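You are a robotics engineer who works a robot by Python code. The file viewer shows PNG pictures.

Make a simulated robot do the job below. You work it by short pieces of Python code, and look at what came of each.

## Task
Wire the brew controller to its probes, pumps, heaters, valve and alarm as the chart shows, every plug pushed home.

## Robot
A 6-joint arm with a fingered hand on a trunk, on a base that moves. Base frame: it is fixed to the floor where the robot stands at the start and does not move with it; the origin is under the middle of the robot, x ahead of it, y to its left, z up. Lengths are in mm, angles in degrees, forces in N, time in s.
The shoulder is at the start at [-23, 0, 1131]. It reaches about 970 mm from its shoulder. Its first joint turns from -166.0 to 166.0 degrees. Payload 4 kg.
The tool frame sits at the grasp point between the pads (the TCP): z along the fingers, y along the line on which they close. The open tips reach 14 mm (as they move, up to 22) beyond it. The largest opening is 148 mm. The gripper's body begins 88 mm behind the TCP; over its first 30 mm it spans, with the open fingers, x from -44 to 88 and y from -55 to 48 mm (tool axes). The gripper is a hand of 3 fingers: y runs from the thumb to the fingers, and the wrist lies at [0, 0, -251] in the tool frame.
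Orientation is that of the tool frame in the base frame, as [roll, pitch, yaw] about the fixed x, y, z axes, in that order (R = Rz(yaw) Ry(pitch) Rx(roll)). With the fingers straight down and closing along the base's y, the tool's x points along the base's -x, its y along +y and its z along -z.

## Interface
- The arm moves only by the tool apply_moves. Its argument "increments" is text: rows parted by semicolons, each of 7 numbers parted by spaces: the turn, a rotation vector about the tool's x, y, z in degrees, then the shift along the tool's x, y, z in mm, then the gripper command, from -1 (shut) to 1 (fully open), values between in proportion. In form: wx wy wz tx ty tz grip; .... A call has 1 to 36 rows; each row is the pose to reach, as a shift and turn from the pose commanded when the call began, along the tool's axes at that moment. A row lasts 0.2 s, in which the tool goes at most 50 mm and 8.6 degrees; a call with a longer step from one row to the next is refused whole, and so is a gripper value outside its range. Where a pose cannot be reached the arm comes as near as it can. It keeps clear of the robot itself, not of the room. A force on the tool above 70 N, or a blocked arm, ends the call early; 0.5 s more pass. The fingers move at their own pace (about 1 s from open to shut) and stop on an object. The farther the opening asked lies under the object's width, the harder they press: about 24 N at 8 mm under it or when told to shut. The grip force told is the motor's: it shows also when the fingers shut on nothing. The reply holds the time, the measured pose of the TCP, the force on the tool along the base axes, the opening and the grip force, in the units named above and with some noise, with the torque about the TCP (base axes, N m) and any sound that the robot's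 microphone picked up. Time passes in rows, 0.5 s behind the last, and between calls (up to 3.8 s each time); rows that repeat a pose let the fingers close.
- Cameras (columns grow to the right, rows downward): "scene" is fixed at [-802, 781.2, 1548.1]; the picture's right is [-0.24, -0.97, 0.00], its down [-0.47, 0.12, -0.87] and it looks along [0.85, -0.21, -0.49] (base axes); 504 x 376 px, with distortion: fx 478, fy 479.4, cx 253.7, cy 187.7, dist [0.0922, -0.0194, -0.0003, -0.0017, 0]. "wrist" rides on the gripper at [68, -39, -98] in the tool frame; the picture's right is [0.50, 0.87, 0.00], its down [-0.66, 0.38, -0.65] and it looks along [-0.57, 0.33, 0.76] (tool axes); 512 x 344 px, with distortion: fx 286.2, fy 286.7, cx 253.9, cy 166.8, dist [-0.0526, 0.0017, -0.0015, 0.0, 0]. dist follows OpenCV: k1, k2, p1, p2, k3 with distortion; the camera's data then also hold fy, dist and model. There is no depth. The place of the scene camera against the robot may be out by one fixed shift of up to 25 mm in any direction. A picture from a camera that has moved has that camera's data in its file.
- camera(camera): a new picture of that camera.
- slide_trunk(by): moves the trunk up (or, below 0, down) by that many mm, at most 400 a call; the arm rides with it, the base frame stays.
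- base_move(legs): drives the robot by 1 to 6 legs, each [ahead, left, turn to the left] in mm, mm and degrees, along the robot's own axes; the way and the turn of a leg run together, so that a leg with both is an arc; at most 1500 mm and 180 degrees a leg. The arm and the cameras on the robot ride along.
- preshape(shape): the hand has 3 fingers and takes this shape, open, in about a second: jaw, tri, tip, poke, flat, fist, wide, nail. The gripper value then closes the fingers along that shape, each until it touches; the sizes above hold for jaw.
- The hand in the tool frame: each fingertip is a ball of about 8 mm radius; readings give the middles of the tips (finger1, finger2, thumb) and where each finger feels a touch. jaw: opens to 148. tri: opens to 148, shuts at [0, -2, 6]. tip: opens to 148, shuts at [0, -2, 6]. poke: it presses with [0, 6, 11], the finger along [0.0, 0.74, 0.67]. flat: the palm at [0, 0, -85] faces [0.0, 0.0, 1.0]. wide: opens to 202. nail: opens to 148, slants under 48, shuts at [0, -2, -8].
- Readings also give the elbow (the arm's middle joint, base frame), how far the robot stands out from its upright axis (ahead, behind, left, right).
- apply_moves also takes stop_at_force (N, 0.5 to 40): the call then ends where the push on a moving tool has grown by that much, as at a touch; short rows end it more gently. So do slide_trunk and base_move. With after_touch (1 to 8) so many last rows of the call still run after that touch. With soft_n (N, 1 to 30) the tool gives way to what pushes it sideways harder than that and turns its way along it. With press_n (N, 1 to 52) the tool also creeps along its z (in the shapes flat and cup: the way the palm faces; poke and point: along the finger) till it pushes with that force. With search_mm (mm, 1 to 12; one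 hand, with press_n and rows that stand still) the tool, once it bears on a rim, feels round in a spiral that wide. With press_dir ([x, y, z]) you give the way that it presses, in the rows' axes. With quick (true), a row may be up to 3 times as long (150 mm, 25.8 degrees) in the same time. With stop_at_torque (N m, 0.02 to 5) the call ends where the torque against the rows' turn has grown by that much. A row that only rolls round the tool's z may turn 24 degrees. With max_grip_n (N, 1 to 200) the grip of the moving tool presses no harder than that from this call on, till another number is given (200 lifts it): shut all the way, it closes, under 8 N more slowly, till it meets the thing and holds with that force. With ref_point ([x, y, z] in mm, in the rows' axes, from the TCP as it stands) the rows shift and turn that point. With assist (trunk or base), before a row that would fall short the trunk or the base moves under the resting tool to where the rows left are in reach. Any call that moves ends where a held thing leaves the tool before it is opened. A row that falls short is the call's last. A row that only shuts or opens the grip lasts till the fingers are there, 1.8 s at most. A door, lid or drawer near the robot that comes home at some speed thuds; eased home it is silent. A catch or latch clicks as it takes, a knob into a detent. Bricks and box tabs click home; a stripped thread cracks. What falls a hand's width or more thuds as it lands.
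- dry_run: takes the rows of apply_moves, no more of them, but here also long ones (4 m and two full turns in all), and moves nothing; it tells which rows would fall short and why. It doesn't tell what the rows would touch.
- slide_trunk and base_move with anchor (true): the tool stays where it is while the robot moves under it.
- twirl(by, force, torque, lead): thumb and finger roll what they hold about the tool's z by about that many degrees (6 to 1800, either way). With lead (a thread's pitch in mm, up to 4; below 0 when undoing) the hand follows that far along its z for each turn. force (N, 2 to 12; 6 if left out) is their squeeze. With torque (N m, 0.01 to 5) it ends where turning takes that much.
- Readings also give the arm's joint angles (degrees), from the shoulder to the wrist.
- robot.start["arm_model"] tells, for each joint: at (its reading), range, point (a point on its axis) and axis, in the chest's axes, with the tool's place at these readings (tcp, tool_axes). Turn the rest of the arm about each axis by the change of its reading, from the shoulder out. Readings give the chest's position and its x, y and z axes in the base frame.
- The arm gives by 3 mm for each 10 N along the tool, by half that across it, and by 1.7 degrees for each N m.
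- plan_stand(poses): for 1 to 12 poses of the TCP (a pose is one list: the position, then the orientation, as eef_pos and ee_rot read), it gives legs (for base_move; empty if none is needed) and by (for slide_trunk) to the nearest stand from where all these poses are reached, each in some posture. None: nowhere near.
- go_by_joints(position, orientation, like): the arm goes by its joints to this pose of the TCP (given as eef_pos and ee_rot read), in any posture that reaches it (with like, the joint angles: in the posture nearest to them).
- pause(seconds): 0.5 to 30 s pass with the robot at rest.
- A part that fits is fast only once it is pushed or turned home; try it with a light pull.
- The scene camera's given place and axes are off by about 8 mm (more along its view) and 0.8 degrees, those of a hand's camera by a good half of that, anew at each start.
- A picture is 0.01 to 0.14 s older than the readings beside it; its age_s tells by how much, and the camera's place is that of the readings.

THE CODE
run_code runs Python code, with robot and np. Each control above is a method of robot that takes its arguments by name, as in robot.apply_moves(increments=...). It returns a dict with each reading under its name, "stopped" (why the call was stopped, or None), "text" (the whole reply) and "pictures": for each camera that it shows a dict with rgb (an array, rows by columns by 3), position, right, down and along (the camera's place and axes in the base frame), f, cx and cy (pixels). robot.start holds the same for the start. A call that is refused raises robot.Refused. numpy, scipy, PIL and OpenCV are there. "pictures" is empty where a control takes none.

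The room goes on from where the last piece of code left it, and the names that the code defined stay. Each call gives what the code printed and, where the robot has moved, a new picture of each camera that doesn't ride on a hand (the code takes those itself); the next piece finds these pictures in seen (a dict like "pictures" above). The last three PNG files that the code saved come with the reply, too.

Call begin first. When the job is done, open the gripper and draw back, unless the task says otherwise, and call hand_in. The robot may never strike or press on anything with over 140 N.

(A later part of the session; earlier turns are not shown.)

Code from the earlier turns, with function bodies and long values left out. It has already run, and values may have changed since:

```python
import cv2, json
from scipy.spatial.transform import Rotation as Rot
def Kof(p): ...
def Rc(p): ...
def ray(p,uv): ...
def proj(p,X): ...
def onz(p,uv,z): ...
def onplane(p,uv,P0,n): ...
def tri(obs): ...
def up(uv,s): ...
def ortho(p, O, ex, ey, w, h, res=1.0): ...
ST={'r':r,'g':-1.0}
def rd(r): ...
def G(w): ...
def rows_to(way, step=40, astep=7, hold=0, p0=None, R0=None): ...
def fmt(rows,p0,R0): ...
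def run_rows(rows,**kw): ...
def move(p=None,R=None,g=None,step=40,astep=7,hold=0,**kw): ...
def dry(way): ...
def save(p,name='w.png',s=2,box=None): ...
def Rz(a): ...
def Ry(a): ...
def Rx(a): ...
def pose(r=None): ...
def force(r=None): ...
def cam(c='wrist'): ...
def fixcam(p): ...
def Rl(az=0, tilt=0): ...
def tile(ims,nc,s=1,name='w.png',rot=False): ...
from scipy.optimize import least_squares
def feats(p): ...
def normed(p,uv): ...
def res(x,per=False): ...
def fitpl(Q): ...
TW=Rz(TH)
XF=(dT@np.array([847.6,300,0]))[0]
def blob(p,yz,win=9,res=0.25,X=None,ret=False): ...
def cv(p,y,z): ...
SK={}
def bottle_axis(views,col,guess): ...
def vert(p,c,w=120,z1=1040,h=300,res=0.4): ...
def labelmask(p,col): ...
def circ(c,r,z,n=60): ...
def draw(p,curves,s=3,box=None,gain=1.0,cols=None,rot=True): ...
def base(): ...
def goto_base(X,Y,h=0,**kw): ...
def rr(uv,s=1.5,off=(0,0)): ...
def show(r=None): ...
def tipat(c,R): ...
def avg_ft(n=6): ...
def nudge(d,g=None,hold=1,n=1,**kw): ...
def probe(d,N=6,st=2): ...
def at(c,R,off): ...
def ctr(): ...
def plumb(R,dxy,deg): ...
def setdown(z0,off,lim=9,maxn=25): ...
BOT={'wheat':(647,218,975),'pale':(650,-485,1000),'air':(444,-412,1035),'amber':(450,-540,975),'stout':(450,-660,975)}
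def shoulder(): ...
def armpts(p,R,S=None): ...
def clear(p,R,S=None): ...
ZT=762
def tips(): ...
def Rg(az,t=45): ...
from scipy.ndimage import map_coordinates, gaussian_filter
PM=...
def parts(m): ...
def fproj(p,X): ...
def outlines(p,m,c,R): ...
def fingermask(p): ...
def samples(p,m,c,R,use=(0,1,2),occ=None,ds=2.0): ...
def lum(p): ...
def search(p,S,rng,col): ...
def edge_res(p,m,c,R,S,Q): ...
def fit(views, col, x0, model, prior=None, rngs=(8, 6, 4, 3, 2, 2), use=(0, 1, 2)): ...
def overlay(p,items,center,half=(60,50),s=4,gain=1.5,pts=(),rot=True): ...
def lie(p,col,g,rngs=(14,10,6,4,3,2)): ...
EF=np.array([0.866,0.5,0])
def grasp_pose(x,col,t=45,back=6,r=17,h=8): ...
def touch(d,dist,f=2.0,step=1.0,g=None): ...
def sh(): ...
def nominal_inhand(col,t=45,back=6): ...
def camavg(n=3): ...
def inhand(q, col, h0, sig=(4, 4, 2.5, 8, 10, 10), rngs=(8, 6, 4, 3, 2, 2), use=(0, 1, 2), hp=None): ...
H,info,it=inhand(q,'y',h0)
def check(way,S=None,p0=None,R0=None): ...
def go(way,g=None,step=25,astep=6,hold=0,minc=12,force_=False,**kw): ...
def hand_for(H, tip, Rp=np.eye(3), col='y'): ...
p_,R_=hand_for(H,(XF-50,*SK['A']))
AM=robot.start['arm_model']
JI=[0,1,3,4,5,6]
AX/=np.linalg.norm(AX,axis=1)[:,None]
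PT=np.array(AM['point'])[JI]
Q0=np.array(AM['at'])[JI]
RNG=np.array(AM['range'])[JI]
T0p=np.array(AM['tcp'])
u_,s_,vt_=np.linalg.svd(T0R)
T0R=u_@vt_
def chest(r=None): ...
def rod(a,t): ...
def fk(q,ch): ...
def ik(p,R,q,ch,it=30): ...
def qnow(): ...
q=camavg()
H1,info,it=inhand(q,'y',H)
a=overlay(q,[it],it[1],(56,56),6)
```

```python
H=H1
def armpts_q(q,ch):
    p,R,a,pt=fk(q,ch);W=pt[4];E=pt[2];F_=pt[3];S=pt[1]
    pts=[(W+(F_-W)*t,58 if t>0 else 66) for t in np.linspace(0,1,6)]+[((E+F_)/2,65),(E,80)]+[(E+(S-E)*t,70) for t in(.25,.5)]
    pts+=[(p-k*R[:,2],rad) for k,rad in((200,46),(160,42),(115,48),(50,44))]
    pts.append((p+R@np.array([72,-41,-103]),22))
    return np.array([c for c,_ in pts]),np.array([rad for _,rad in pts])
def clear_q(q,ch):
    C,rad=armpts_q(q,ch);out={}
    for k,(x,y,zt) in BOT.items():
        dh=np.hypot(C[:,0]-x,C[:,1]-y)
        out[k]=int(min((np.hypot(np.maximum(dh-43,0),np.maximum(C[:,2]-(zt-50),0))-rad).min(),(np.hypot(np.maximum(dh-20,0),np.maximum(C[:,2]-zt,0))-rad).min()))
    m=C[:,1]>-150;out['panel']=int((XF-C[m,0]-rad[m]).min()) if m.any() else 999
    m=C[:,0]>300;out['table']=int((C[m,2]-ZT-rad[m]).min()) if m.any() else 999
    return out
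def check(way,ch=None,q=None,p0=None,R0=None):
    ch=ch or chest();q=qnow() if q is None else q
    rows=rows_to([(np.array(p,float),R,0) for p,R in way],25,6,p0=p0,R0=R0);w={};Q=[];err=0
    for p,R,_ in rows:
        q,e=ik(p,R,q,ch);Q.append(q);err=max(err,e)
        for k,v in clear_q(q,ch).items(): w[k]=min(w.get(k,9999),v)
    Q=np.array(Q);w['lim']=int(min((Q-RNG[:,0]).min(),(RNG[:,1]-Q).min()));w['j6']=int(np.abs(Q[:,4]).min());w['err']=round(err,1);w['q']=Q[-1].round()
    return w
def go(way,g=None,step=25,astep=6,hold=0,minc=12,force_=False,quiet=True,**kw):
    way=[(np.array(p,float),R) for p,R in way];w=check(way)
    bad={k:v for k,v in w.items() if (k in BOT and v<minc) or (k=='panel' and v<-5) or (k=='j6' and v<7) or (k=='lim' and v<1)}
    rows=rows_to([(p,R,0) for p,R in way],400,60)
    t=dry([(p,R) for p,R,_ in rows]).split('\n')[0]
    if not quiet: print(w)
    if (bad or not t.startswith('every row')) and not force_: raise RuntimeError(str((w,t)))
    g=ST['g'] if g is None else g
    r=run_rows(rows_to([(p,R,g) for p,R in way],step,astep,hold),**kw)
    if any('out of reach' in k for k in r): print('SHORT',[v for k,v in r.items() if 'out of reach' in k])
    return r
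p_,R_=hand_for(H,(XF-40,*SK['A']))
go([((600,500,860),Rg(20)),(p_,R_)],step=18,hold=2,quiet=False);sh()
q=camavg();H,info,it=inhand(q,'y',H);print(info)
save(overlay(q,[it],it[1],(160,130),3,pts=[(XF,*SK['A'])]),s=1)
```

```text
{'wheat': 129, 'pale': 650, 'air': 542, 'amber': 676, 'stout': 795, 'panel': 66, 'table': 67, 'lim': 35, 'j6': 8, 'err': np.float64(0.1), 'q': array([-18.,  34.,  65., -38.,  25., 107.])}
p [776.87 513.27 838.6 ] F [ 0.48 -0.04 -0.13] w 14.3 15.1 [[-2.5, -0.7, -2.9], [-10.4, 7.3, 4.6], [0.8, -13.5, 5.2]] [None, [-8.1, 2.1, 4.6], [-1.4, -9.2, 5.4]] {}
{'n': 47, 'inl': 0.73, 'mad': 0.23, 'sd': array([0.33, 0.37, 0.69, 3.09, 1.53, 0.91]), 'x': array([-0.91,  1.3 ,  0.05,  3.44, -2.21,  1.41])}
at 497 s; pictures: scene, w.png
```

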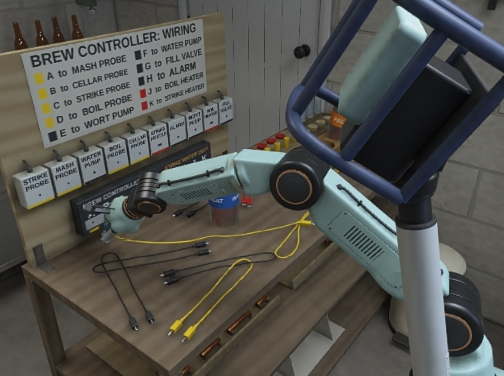

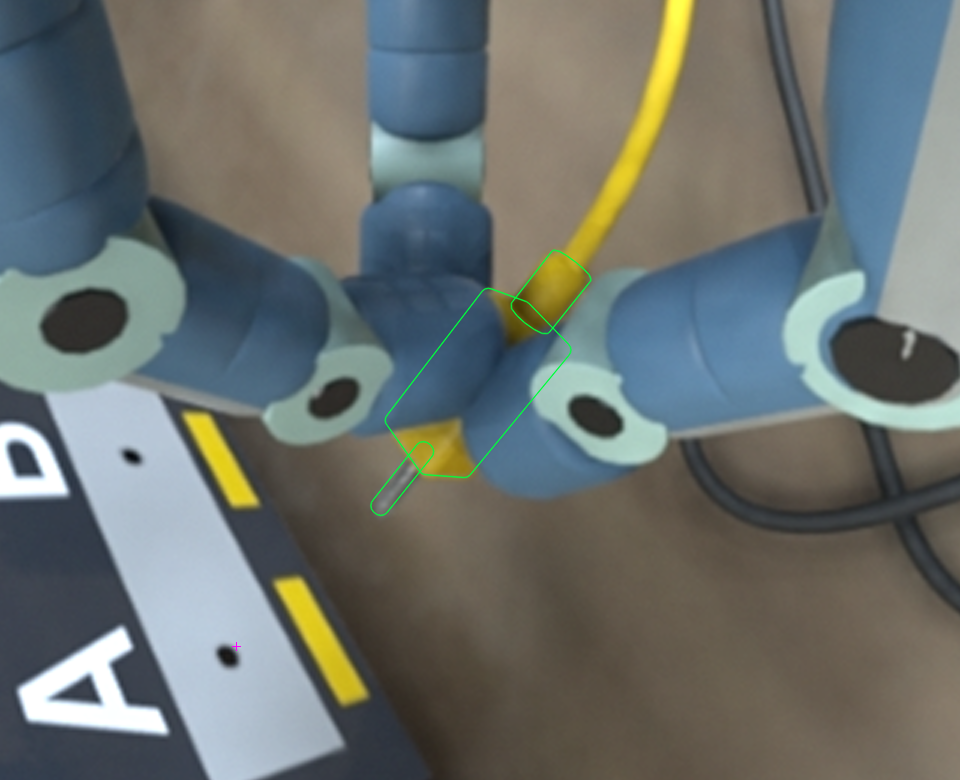

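```python
def tip_of(it):
    m,c,R=it;return c+R[:,0]*(m['L']/2+m['pl'])
def facepatch(q,yz,it=None,w=40,res=0.4):
    O=[XF,yz[0]+w,yz[1]+w];lum(q)
    mk=255-cv2.dilate(q['occ'],np.ones((5,5),np.uint8))*255
    if it is not None:
        m2=np.zeros_like(mk)
        for o in outlines(q,*it): cv2.fillPoly(m2,[np.round(o).astype(np.int32)],255)
        mk[cv2.dilate(m2,np.ones((9,9),np.uint8))>0]=0
    mk[:3]=0;mk[-3:]=0;mk[:,:3]=0;mk[:,-3:]=0
    a=ortho(q,O,[0,-1,0],[0,0,-1],2*w,2*w,res).astype(np.float32)
    m=ortho(dict(q,rgb=mk.astype(np.uint8)),O,[0,-1,0],[0,0,-1],2*w,2*w,res)>250
    v=np.arange(a.shape[0])*res;m&=(v<w+21)[:,None]
    return gaussian_filter(a,(1.5,1.5,0)),m
def track(ref,q,it,yz0):
    A,mA=ref;yz=np.array(yz0,float);res=0.4
    for k in range(2):
        B,mB=facepatch(q,yz,it)
        mB=cv2.erode(mB.astype(np.uint8),np.ones((11,11),np.uint8))>0
        gy,gx=np.gradient(A.mean(2));sel=mA&mB&(np.hypot(gx,gy)>1.0);v,u=np.nonzero(sel);v,u=v[::3],u[::3]
        if len(v)<100: return np.array(yz0),None
        a=A[v,u].mean(1);Bm=B.mean(2)
        f=lambda x:map_coordinates(Bm,[v+x[1],u+x[0]],order=1,mode='nearest')*x[2]+x[3]*20-a
        s=least_squares(f,[0.01,0.01,1,0],loss='soft_l1',f_scale=4,diff_step=None,x_scale=[1,1,.1,.1])
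        yz=yz-np.array([s.x[0],s.x[1]])*res
    return yz,round(float(np.median(np.abs(s.fun))),1)
IN={}
def start_socket(key,col):
    global H
    q=camavg();H,info,it=inhand(q,col,H,sig=(2,2,2,4,5,5),rngs=(6,4,3,2,2))
    b=blob(q,SK[key],win=11 if col!='r' else 13)
    IN.update(key=key,col=col,hole=b,ref=facepatch(q,b,it),q=q,it=it,info=info)
    print('hole',b,'map',SK[key],'tip',tip_of(it),'inl',info['inl']);return q
def measure(say=True):
    global H
    q=camavg();H,info,it=inhand(q,IN['col'],H,sig=(1.5,1.5,1.2,3,4,4),rngs=(6,4,3,2,2))
    yz,e=track(IN['ref'],q,it,IN['hole']);IN.update(hole=yz,q=q,it=it,info=info)
    t=tip_of(it);o=q['position'];tp=o+(t-o)*(XF-o[0])/(t[0]-o[0])
    IN['d3']=np.r_[XF,yz]-t;IN['dp']=yz-tp[1:];IN['ang']=Rot.from_matrix(it[2]).as_euler('ZYX',degrees=True)
    if say: print('hole',yz,e,'tip->hole',IN['d3'],'on face',IN['dp'],'ypr',IN['ang'],'inl',info['inl'],'F',force())
    return overlay(q,[it],t,(50,45),5,pts=[np.r_[XF,yz]])
start_socket('A','y')
p_,R_=hand_for(H,(XF-7,*IN['hole']))
go([(p_,R_)],step=8,hold=2,stop_at_force=3);sh()
a=measure();save(a,s=1.5)
```

```text
hole [514.68 829.69] map [513.13 826.97] tip [809.16 517.59 826.79] inl 0.75
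p [810.24 512.22 843.1 ] F [ 0.22 -0.22  0.05] w 14.6 8.4 [[3.9, 2.7, 0.5], [-10.4, 7.3, 4.6], [0.8, -13.5, 5.2]] [None, [-8.4, 2.1, 5.5], [-1.6, -8.7, 4.8]] {}
hole [513.77 829.83] 9.0 tip->hole [ 7.47 -0.08  1.36] on face [ 7.11 12.4 ] ypr [ 1.74  0.5  -0.54] inl 0.92 F [ 0.22 -0.22  0.05]
at 500 s; pictures: scene, w.png
```

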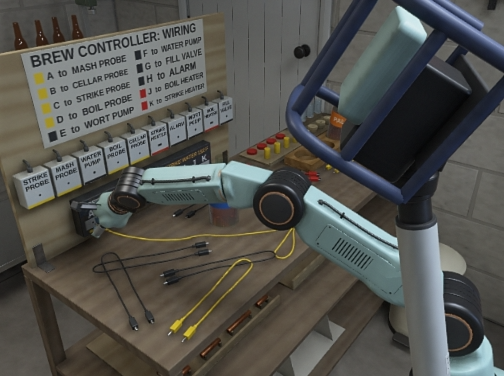

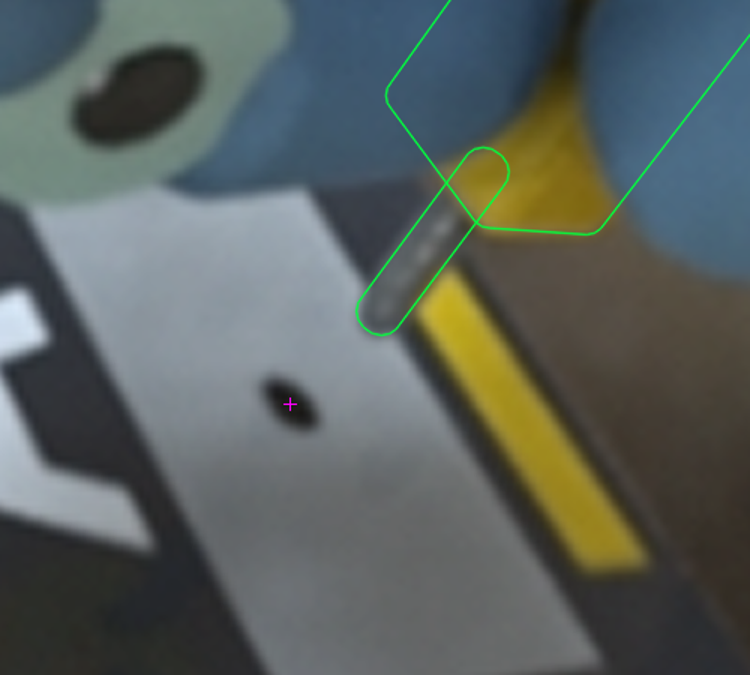

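```python
p0_=pose()[0]
print(touch([1,0,0],14,f=1.5,step=0.7));sh();print(pose()[0]-p0_)
a=measure();save(a,s=1.5)
```

```text
True
p [820.73 511.59 843.  ] F [-1.59 -0.42  0.1 ] w 13.7 7.4 [[3.8, 1.2, 0.7], [-10.0, 5.3, 5.4], [0.6, -10.7, 3.1]] [None, [-10.7, 0.4, 11.6], [-2.9, -7.6, 6.9]] {}
[10.49 -0.62 -0.1 ]
hole [514.25 829.77] 16.1 tip->hole [-2.55 -0.44 -0.71] on face [-2.88 -4.49] ypr [ 1.64 -2.96  0.26] inl 0.59 F [-1.59 -0.42  0.1 ]
at 504 s; pictures: scene, w.png
```

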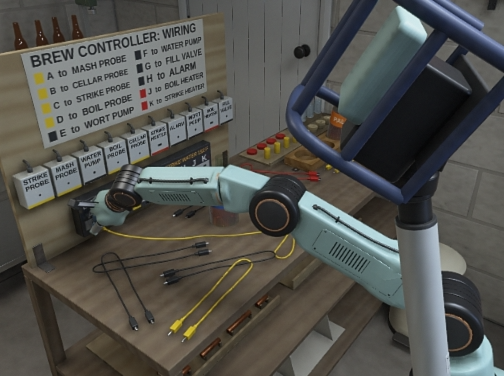

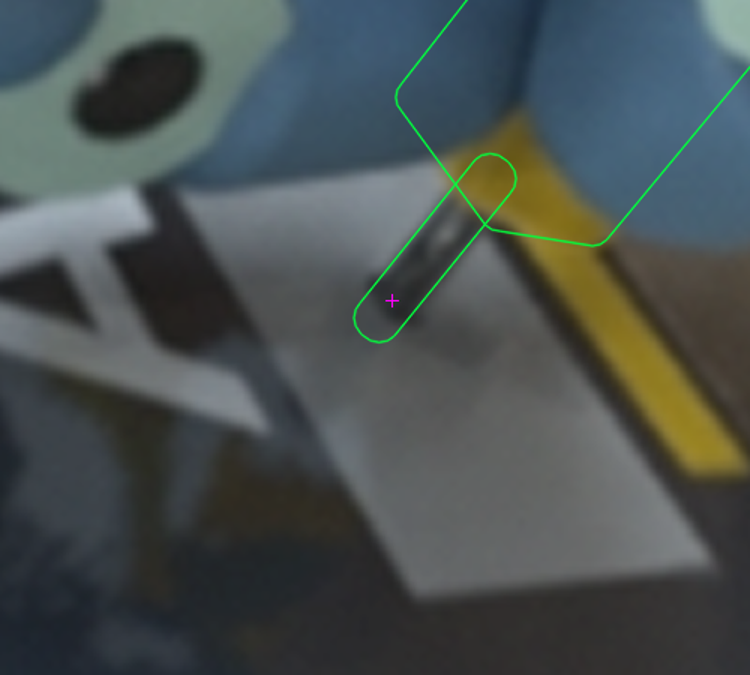

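```python
ims=[]
for i in range(4):
    nudge([2,0,-0.3],n=2,hold=1);sh();q=cam();ims.append(overlay(q,[],q['tcp']+[12,0,-12],(60,60),3))
tile(ims,4)
```

```text
p [821.64 512.28 842.6 ] F [-0.6  -1.43  0.4 ] w 13.6 8.2 [[4.9, 3.4, 1.1], [-8.7, 7.3, 4.7], [0.6, -10.7, 3.1]] [None, [-10.5, 2.4, 12.9], [-3.4, -6.8, 7.1]] {}
p [824.26 512.41 840.6 ] F [-3.66 -1.48  0.3 ] w 12.9 12.5 [[3.3, 1.4, -0.1], [-8.7, 7.3, 4.7], [0.3, -10.3, 2.8]] [None, [-9.1, 3.4, 12.3], [-1.6, -6.7, 7.6]] {}
p [826.08 511.01 842.7 ] F [-3.98 -0.09 -0.1 ] w 13.0 11.2 [[3.1, 2.1, 1.2], [-8.7, 7.3, 4.7], [0.3, -10.3, 2.8]] [None, [-9.4, 2.8, 11.3], [-1.6, -6.6, 5.9]] {}
p [828.03 511.91 842.1 ] F [-4.61 -0.75  0.1 ] w 12.8 11.3 [[2.1, 2.3, -0.1], [-8.7, 7.3, 4.7], [-0.4, -9.0, 3.2]] [None, [-9.2, 3.3, 10.7], [-1.9, -6.4, 6.3]] {}
at 508 s; pictures: scene, w.png
```

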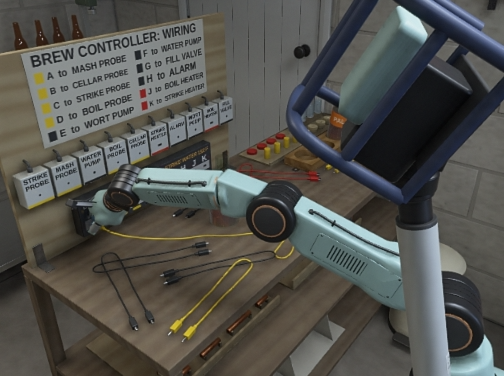

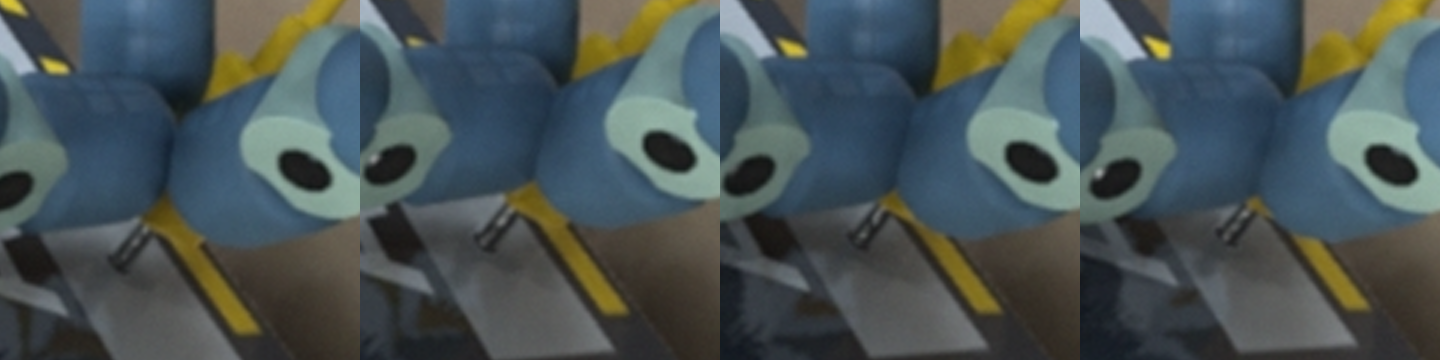

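```python
q=camavg(5)
save(overlay(q,[],q['tcp']+[8,0,-14],(64,64),8,gain=2.0),s=1)
s=cam('scene');save(s,'s.png',10,(60,180,140,260))
```

```text
at 508 s; pictures: w.png, s.png
```

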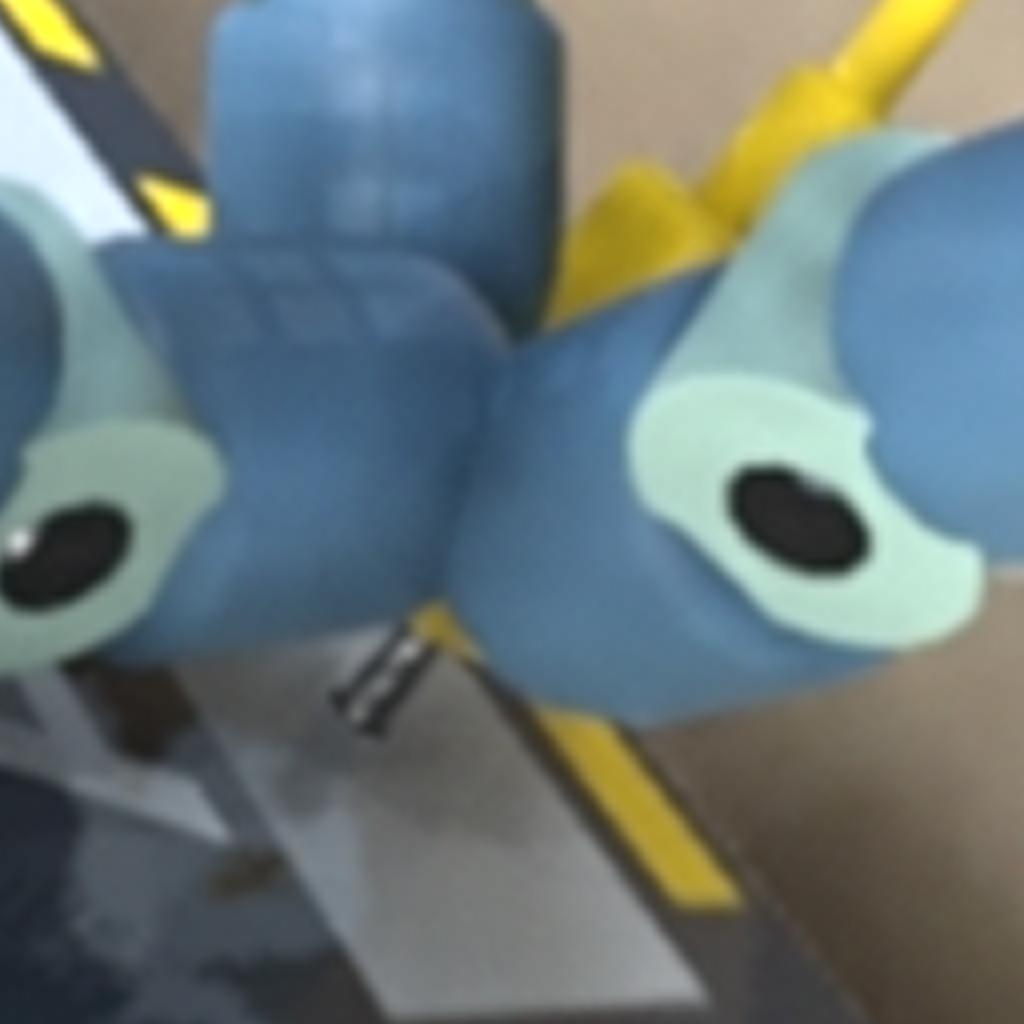

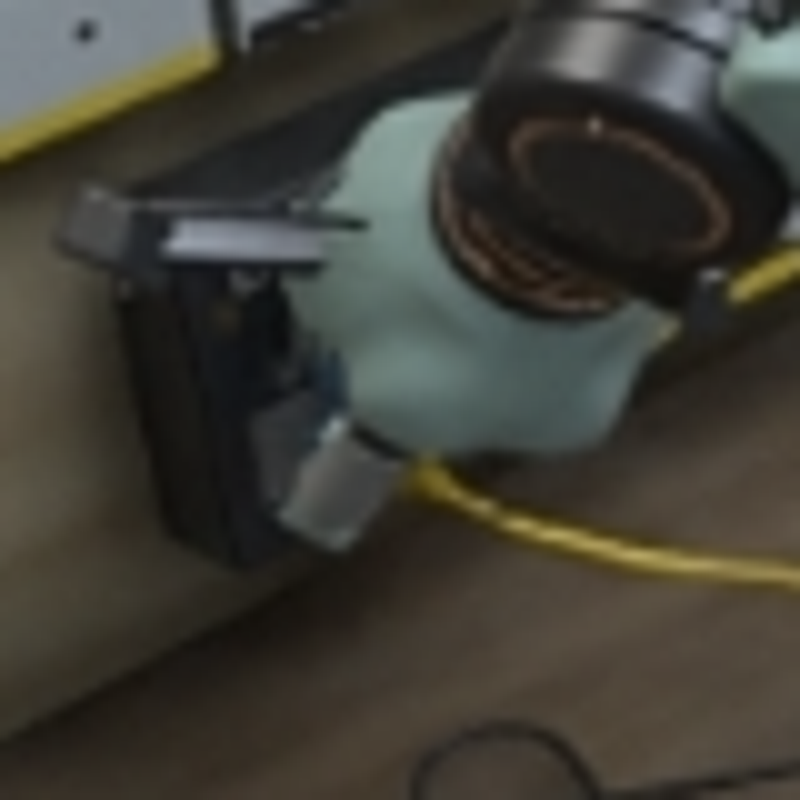

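```python
nudge([0,0,0],g=G(26),hold=3);sh()
q=camavg(2)
save(overlay(q,[],q['tcp']+[8,0,-14],(80,80),6,gain=1.8),s=1)
```

```text
p [827.46 511.97 840.3 ] F [-5.1  -0.6  -1.18] w 25.4 0.1 [[14.2, 9.6, 4.5], [-17.4, 11.1, 5.8], [0.4, -21.0, 6.3]] [[34.4, 18.0, -2.9], None, None] {}
at 510 s; pictures: scene, w.png
```

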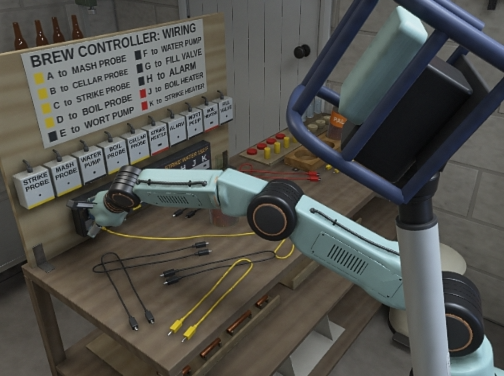

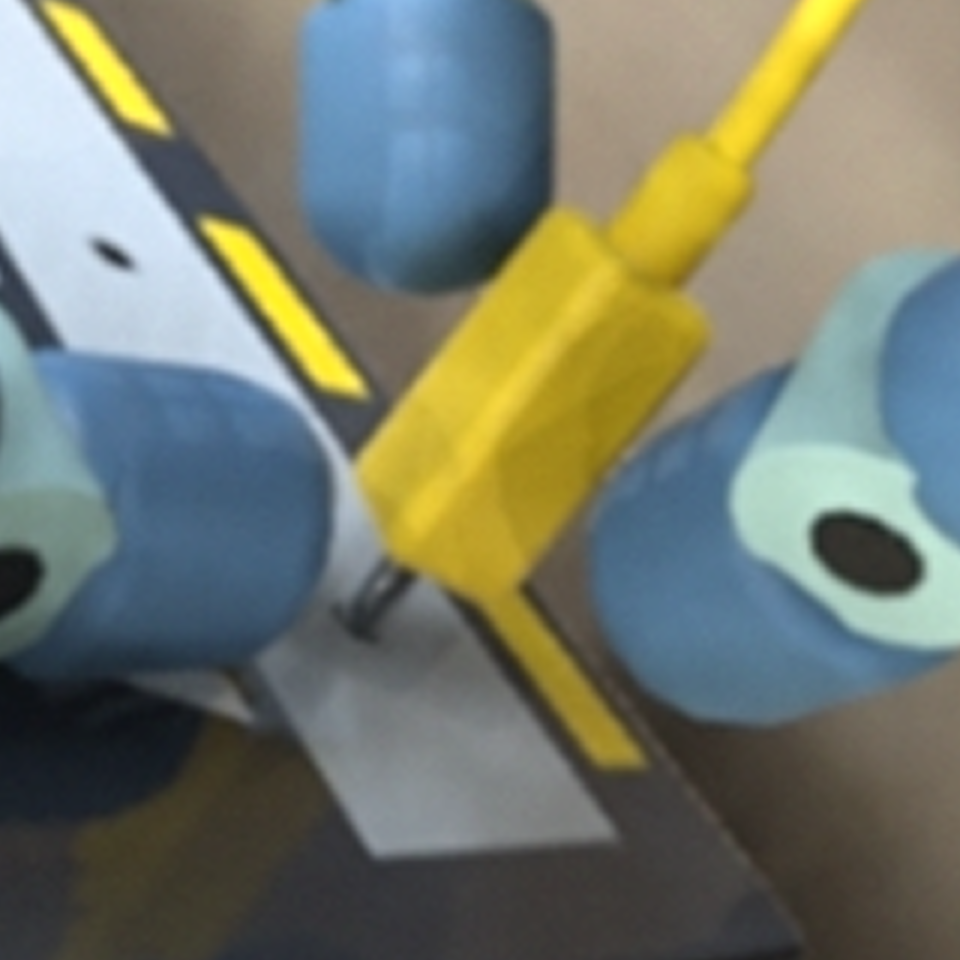

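```python
nudge([-7,0,0],n=2,hold=2);sh()
def insock(q,col,yz,gap0=8,roll0=0):
    m=PM[col]
    def md(x,i):
        R=Rot.from_euler('ZYX',x[3:6],degrees=True).as_matrix()
        return m,np.array([XF,x[1],x[2]])-R[:,0]*(x[0]+m['L']/2),R
    best=None
    for ro in ([roll0] if col=='r' else [roll0,roll0-25,roll0+25]):
        x0=np.array([gap0,yz[0],yz[1],0,0,ro],float)
        x,info=fit([q],col,x0,md,prior=lambda x:0.5*(x-x0)/np.array([6,1.5,1.5,5,6,25]),rngs=(10,8,6,4,3,2,2),use=(0,2))
        if best is None or info['inl']>best[1]['inl']: best=(x,info)
    return best[0],best[1],md(best[0],0)
q=camavg();yz,e=track(IN['ref'],q,IN['it'],IN['hole']);print(yz,e)
x,info,it=insock(q,'y',yz);print(x,info)
save(overlay(q,[it],it[1],(80,80),6,gain=1.8,pts=[np.r_[XF,yz]]),s=1)
```

```text
p [821.43 511.69 841.6 ] F [-7.02 -0.52 -2.5 ] w 27.2 0.0 [[22.4, 12.0, 7.1], [-17.4, 11.1, 5.8], [0.4, -21.0, 6.3]] [[39.0, 22.0, -3.1], None, None] {}
[512.02 828.29] 10.0
[  7.85 511.54 827.45   4.82  -7.09  25.58] {'n': 81, 'inl': 1.0, 'mad': 0.05, 'sd': array([0.25, 0.44, 0.66, 1.  , 1.47, 1.32])}
at 511 s; pictures: scene, w.png
```

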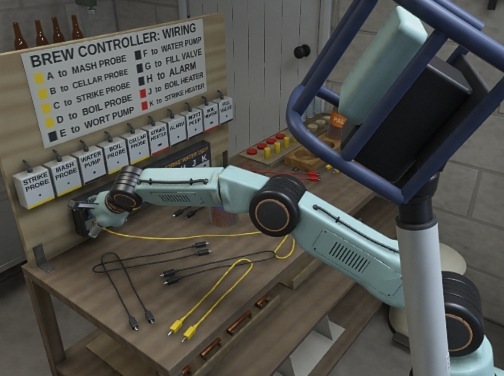

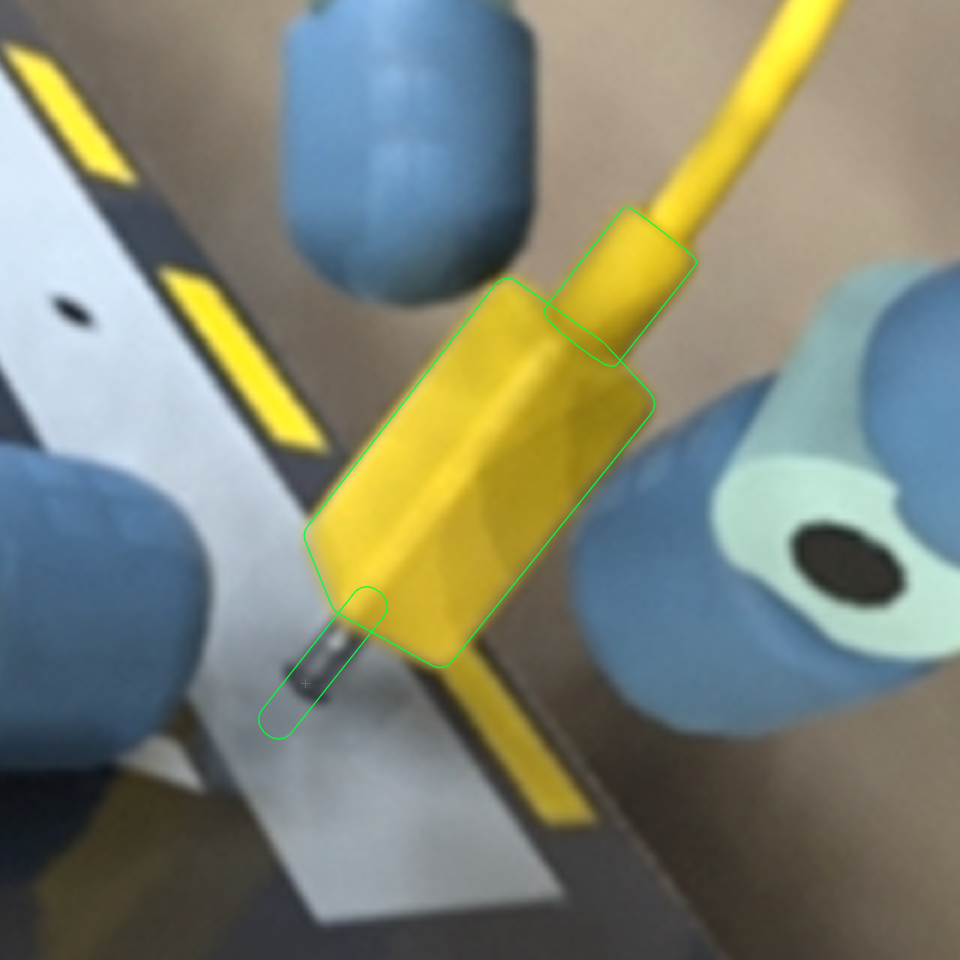

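```python
MOUTH=np.r_[XF,x[1:3]];itS=it
def pinch_tcp(P,R,r): return np.array(P,float)-R@(-0.5*r*EF+np.array([0,0,5.5]))
nudge([-8,0,2],g=G(22),n=2,hold=2);sh()
m,c,Rp_=itS;P=c-Rp_[:,0]*(m['L']/2+7);print(P)
Rb=Rg(0,55)
go([(pinch_tcp(P+[0,0,1],Rb,13),Rb)],step=3,astep=3,hold=2,quiet=False,stop_at_force=3);sh()
q0=camavg(2)
nudge([0,0,0],g=G(11),hold=3);sh();q1=camavg(2)
tile([overlay(q,[itS],q['tcp']+[12,0,-10],(70,70),5,gain=1.7) for q in(q0,q1)],2)
```

```text
p [814.36 510.69 843.7 ] F [-0.03 -0.25 -0.1 ] w 22.2 0.1 [[15.6, 8.8, 6.6], [-16.7, 9.9, 5.8], [0.7, -18.9, 6.6]] None {}
[808.86 508.04 822.25]
{'wheat': 189, 'pale': 847, 'air': 714, 'amber': 848, 'stout': 962, 'panel': 33, 'table': 54, 'lim': 51, 'j6': 19, 'err': np.float64(0.2), 'q': array([-17.,  38.,  63., -56.,  20., 121.])}
p [808.12 510.44 832.3 ] F [-0.35  0.3  -0.08] w 22.0 0.0 [[15.6, 8.8, 6.6], [-16.7, 9.9, 5.8], [0.7, -18.9, 6.6]] None {}
p [808.05 510.36 832.3 ] F [-0.02 -0.04  0.08] w 10.6 0.0 [[11.5, 7.1, 6.0], [-11.0, 6.9, 5.3], [0.2, -12.8, 5.6]] None {}
at 516 s; pictures: scene, w.png
```

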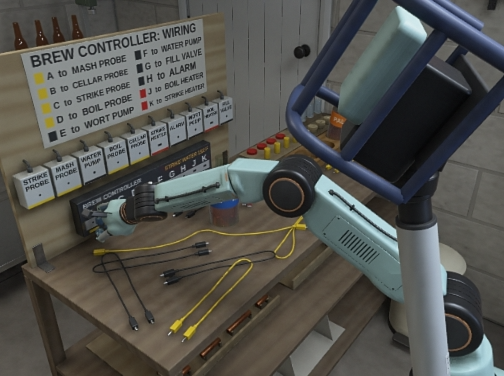

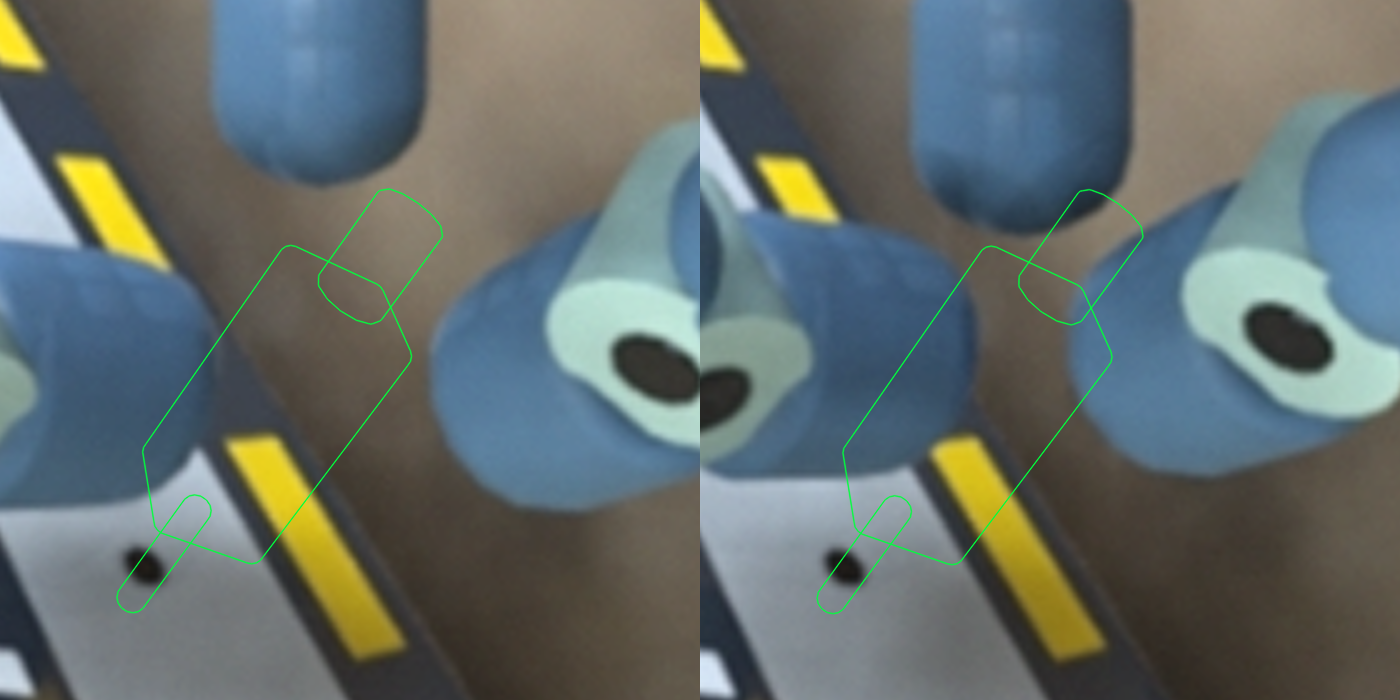

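```python
go([((760,500,880),Rg(0,50))],g=G(100))
go([((700,450,960),Rg(0,10))],g=1,hold=3,quiet=False)
q=camavg(2);save(draw(q,[],2,gain=1.3),s=1)
def topmap(q,X0=880,Y0=720,w=800,h=520,res=0.7,z=768): return np.clip(ortho(q,[X0,Y0,z],[0,-1,0],[-1,0,0],w,h,res)*1.4,0,255).astype(np.uint8)
save(topmap(q),'o.png',1)
```

```text
{'wheat': 151, 'pale': 822, 'air': 690, 'amber': 824, 'stout': 941, 'panel': 90, 'table': 120, 'lim': 21, 'j6': 32, 'err': np.float64(41.7), 'q': array([-12.,  39.,  24.,  -5.,  93.,  71.])}
Traceback (most recent call last):
  File "code74", line 3, in <module>
    go([((700,450,960),Rg(0,10))],g=1,hold=3,quiet=False)
    ~~^^^^^^^^^^^^^^^^^^^^^^^^^^^^^^^^^^^^^^^^^^^^^^^^^^^
  File "code66", line 31, in go
    if (bad or not t.startswith('every row')) and not force_: raise RuntimeError(str((w,t)))
                                                              ^^^^^^^^^^^^^^^^^^^^^^^^^^^^^^
RuntimeError: ({'wheat': 151, 'pale': 822, 'air': 690, 'amber': 824, 'stout': 941, 'panel': 90, 'table': 120, 'lim': 21, 'j6': 32, 'err': np.float64(41.7), 'q': array([-12.,  39.,  24.,  -5.,  93.,  71.])}, 'would fall short: row 1 (row 1: the arm is stretched; short by 29.0 mm and 10.0 degrees; the last pose is in reach with the trunk moved by 200.0 mm; with assist the robot looks for a place from which the rows are in reach)')
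at 517 s; pictures: scene
```

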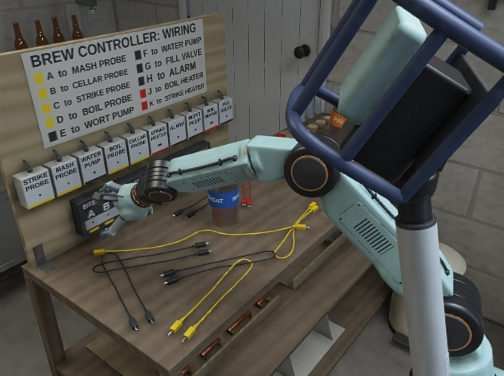

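```python
def topmap(q,X0=880,Y0=720,w=800,h=520,res=0.7,z=768): return np.clip(ortho(q,[X0,Y0,z],[0,-1,0],[-1,0,0],w,h,res)*1.4,0,255).astype(np.uint8)
go([((660,450,960),Rg(0,30))],g=1,hold=3,quiet=False)
q=camavg(2);save(draw(q,[],2,gain=1.3),s=1)
save(topmap(q),'o.png',1)
```

```text
{'wheat': 160, 'pale': 849, 'air': 715, 'amber': 849, 'stout': 960, 'panel': 99, 'table': 121, 'lim': 60, 'j6': 28, 'err': np.float64(0.1), 'q': array([-15.,  16.,  68., -13.,  54.,  78.])}
at 519 s; pictures: scene, w.png, o.png
```

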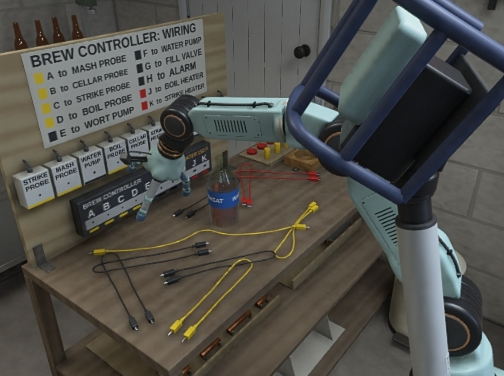

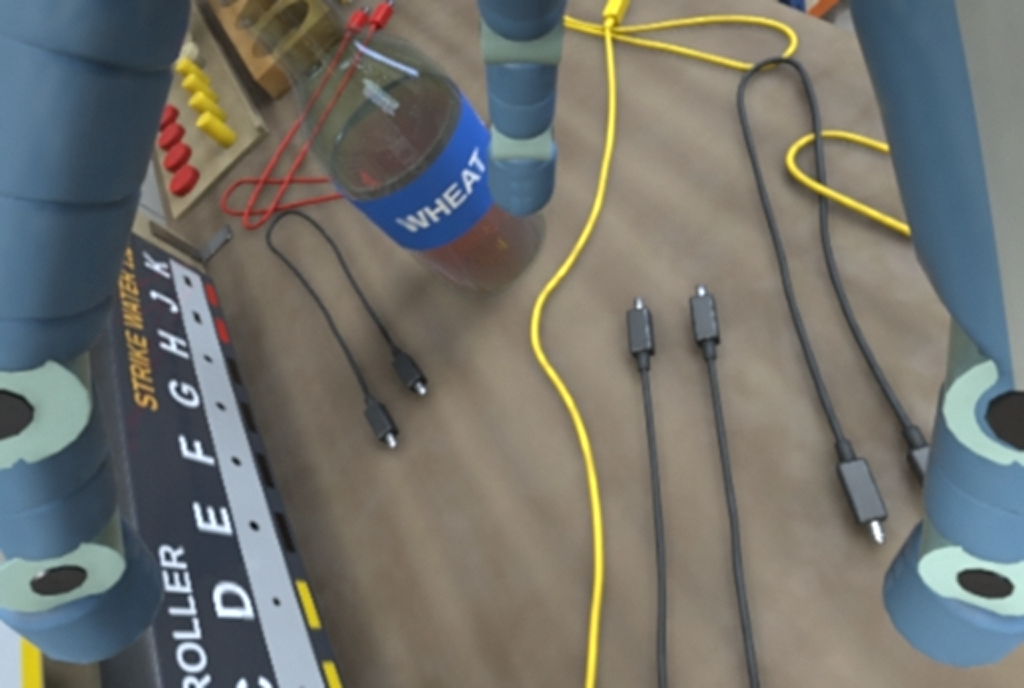

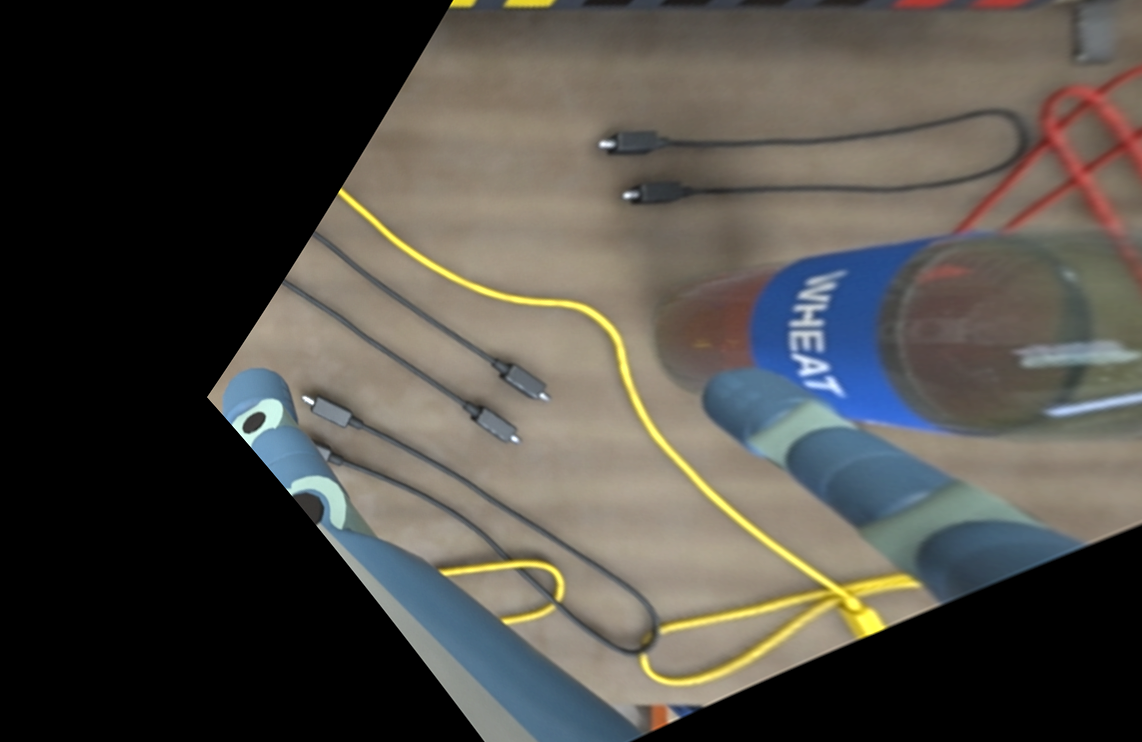

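```python
go([((640,520,930),Rg(40,25))],g=1)
goto_base(60,420,anchor=True)
go([((700,540,880),Rg(70,25))],g=1,hold=3,quiet=False)
q=camavg(2);save(draw(q,[],2,gain=1.3),s=1)
save(topmap(q,880,720,360,300,0.4),'o.png',1)
```

```text
base [ 55.28 424.69  -0.05]
{'wheat': 176, 'pale': 830, 'air': 740, 'amber': 877, 'stout': 994, 'panel': 113, 'table': 119, 'lim': 43, 'j6': 57, 'err': np.float64(0.0), 'q': array([ -2.,  27.,  59.,  24.,  71., -14.])}
at 525 s; pictures: scene, w.png, o.png
```

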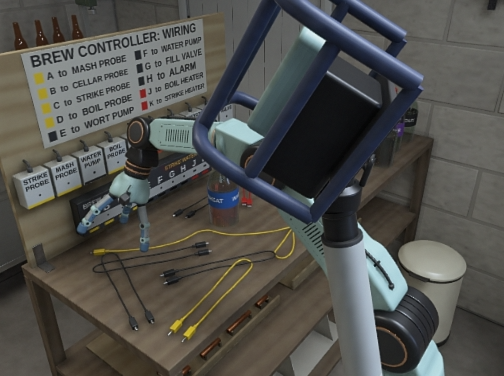

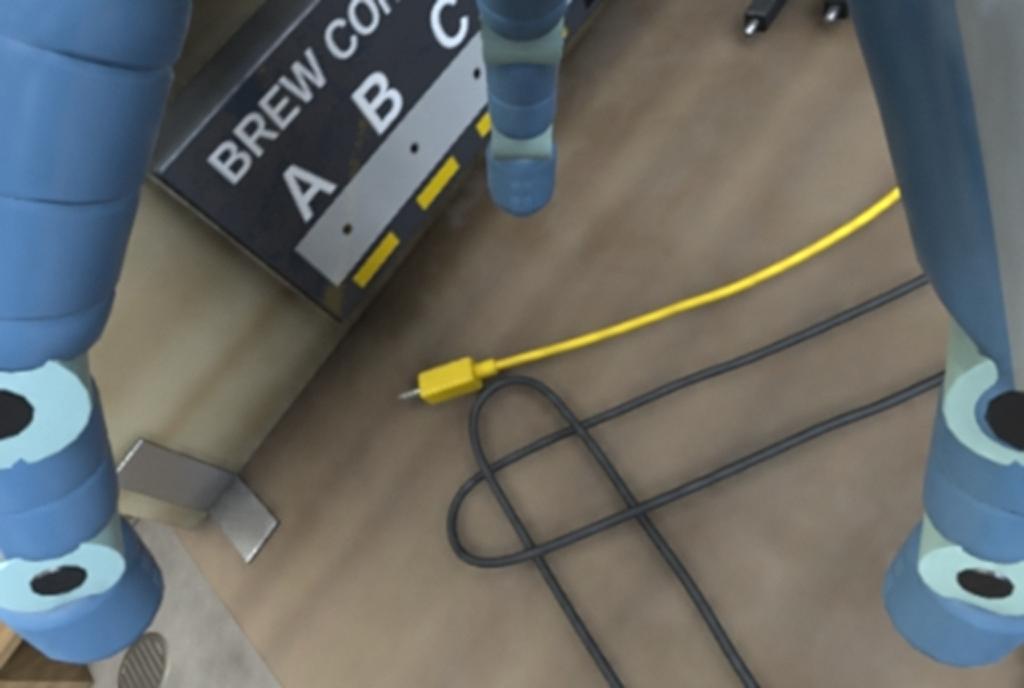

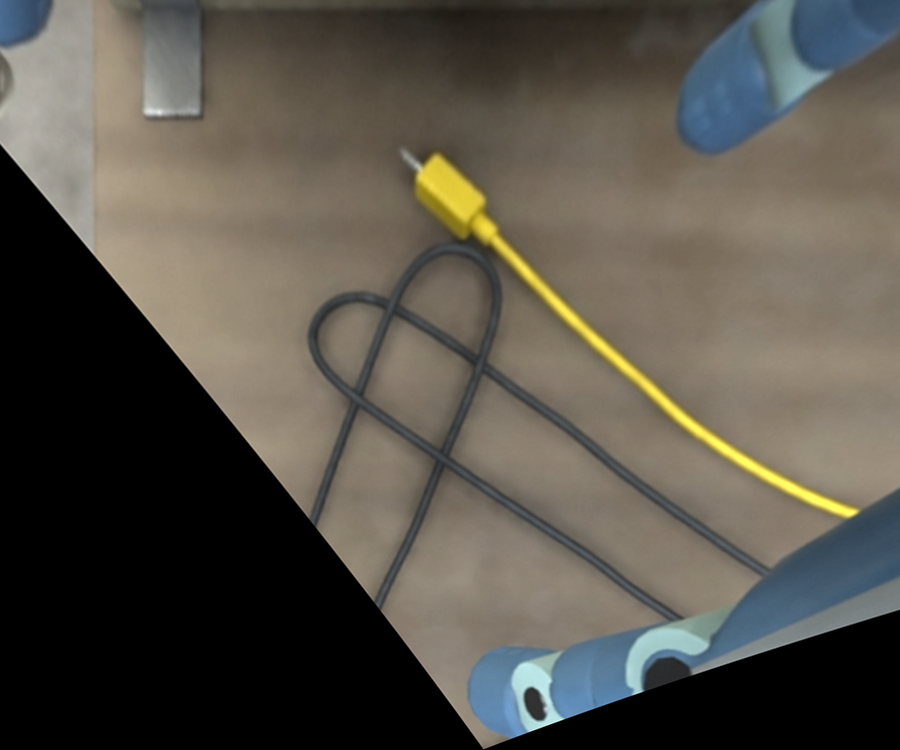

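```python
go([((700,400,850),Rg(10,25))],g=G(60))
def lowtest(t,w,z0):
    R=Rg(10,t);go([((715,385,z0),R)],g=G(w),hold=3)
    touch([0,0,-1],34,f=2.5,step=1.0);nudge([0,0,-0.8],hold=2)
    p,R=pose();tp=np.array(ST['r']['fingertips'])@R.T+p;tc=ST['r'].get('touch') or [None]*3
    print(t,w,'tcp z %.1f'%p[2],'F %.1f'%force()[2],'tips z',tp[:,2],'touch',[None if c is None else (R@np.array(c)+p-tp[i]).round(1) for i,c in enumerate(tc)])
    nudge([0,0,20],n=2)
for shp,z0 in(('nail',785),('tip',797)):
    nudge([0,0,40],n=2)
    rd(robot.preshape(shape=shp));ST['g']=1
    for t in(10,20,30,40): lowtest(t,20,z0)
```

```text
10 20 tcp z 761.4 F 1.5 tips z [772.11 767.58 767.54] touch [None, array([-5.1, -0.5, -7.6]), None]
20 20 tcp z 763.5 F 2.0 tips z [776.84 767.78 767.8 ] touch [None, None, None]
30 20 tcp z 766.8 F 2.5 tips z [782.25 769.26 769.09] touch [None, None, None]
40 20 tcp z 770.8 F 2.8 tips z [787.98 771.14 771.05] touch [None, None, None]
10 20 tcp z 777.2 F 3.2 tips z [773.86 768.38 770.32] touch [None, None, array([ -4.7,  -1.6, -10.8])]
20 20 tcp z 778.4 F 0.9 tips z [778.13 768.49 769.84] touch [None, None, array([-2.4, -0.5, -9.6])]
30 20 tcp z 780.1 F 2.7 tips z [783.12 769.3  771.12] touch [None, None, array([  0.6,  -0.8, -11.3])]
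40 20 tcp z 780.4 F 2.4 tips z [786.49 769.21 770.4 ] touch [None, None, array([  0.8,  -0.8, -10.2])]
at 594 s; pictures: scene
```

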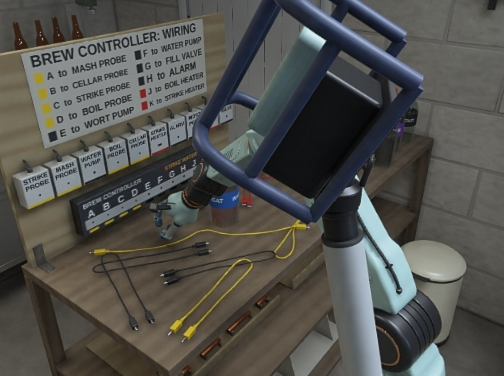

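```python
ZT=761
def approach(col,g,t=30,back=7,w=25,hover=24,rngs=(16,12,8,5,3,2)):
    pg,R=grasp_pose(g,col,t,back,r=17,h=9)
    go([(pg+[0,0,hover+25],R)],g=G(70),hold=2)
    q=camavg(2);x,info,it=lie(q,col,g,rngs);print('far',x,info['inl'],info['mad'])
    pg,R=grasp_pose(x,col,t,back,r=17,h=9)
    go([(pg+[0,0,hover-10],R)],g=G(40),step=10,hold=3,stop_at_force=4)
    q=camavg(2);x,info,it=lie(q,col,x,(6,4,3,2));print('near',x,info['inl'],info['mad'])
    return x,overlay(q,[it],it[1],(64,56),4)
print(check([((740,480,860),Rg(45,30)),grasp_pose((802,540,45),'y',30,11)]))
go([((740,480,860),Rg(45,30))],g=G(70))
x,a=approach('y',(802,540,45),30,11);save(a,s=1.5)
```

```text
{'wheat': 72, 'pale': 742, 'air': 673, 'amber': 802, 'stout': 921, 'panel': 20, 'table': 16, 'lim': 48, 'j6': 22, 'err': np.float64(0.0), 'q': array([-3., 42., 50., 24., 53.,  7.])}
far [801.43 538.68  45.27] 1.0 0.01
near [802.46 539.51  44.95] 1.0 0.02
at 600 s; pictures: scene, w.png
```

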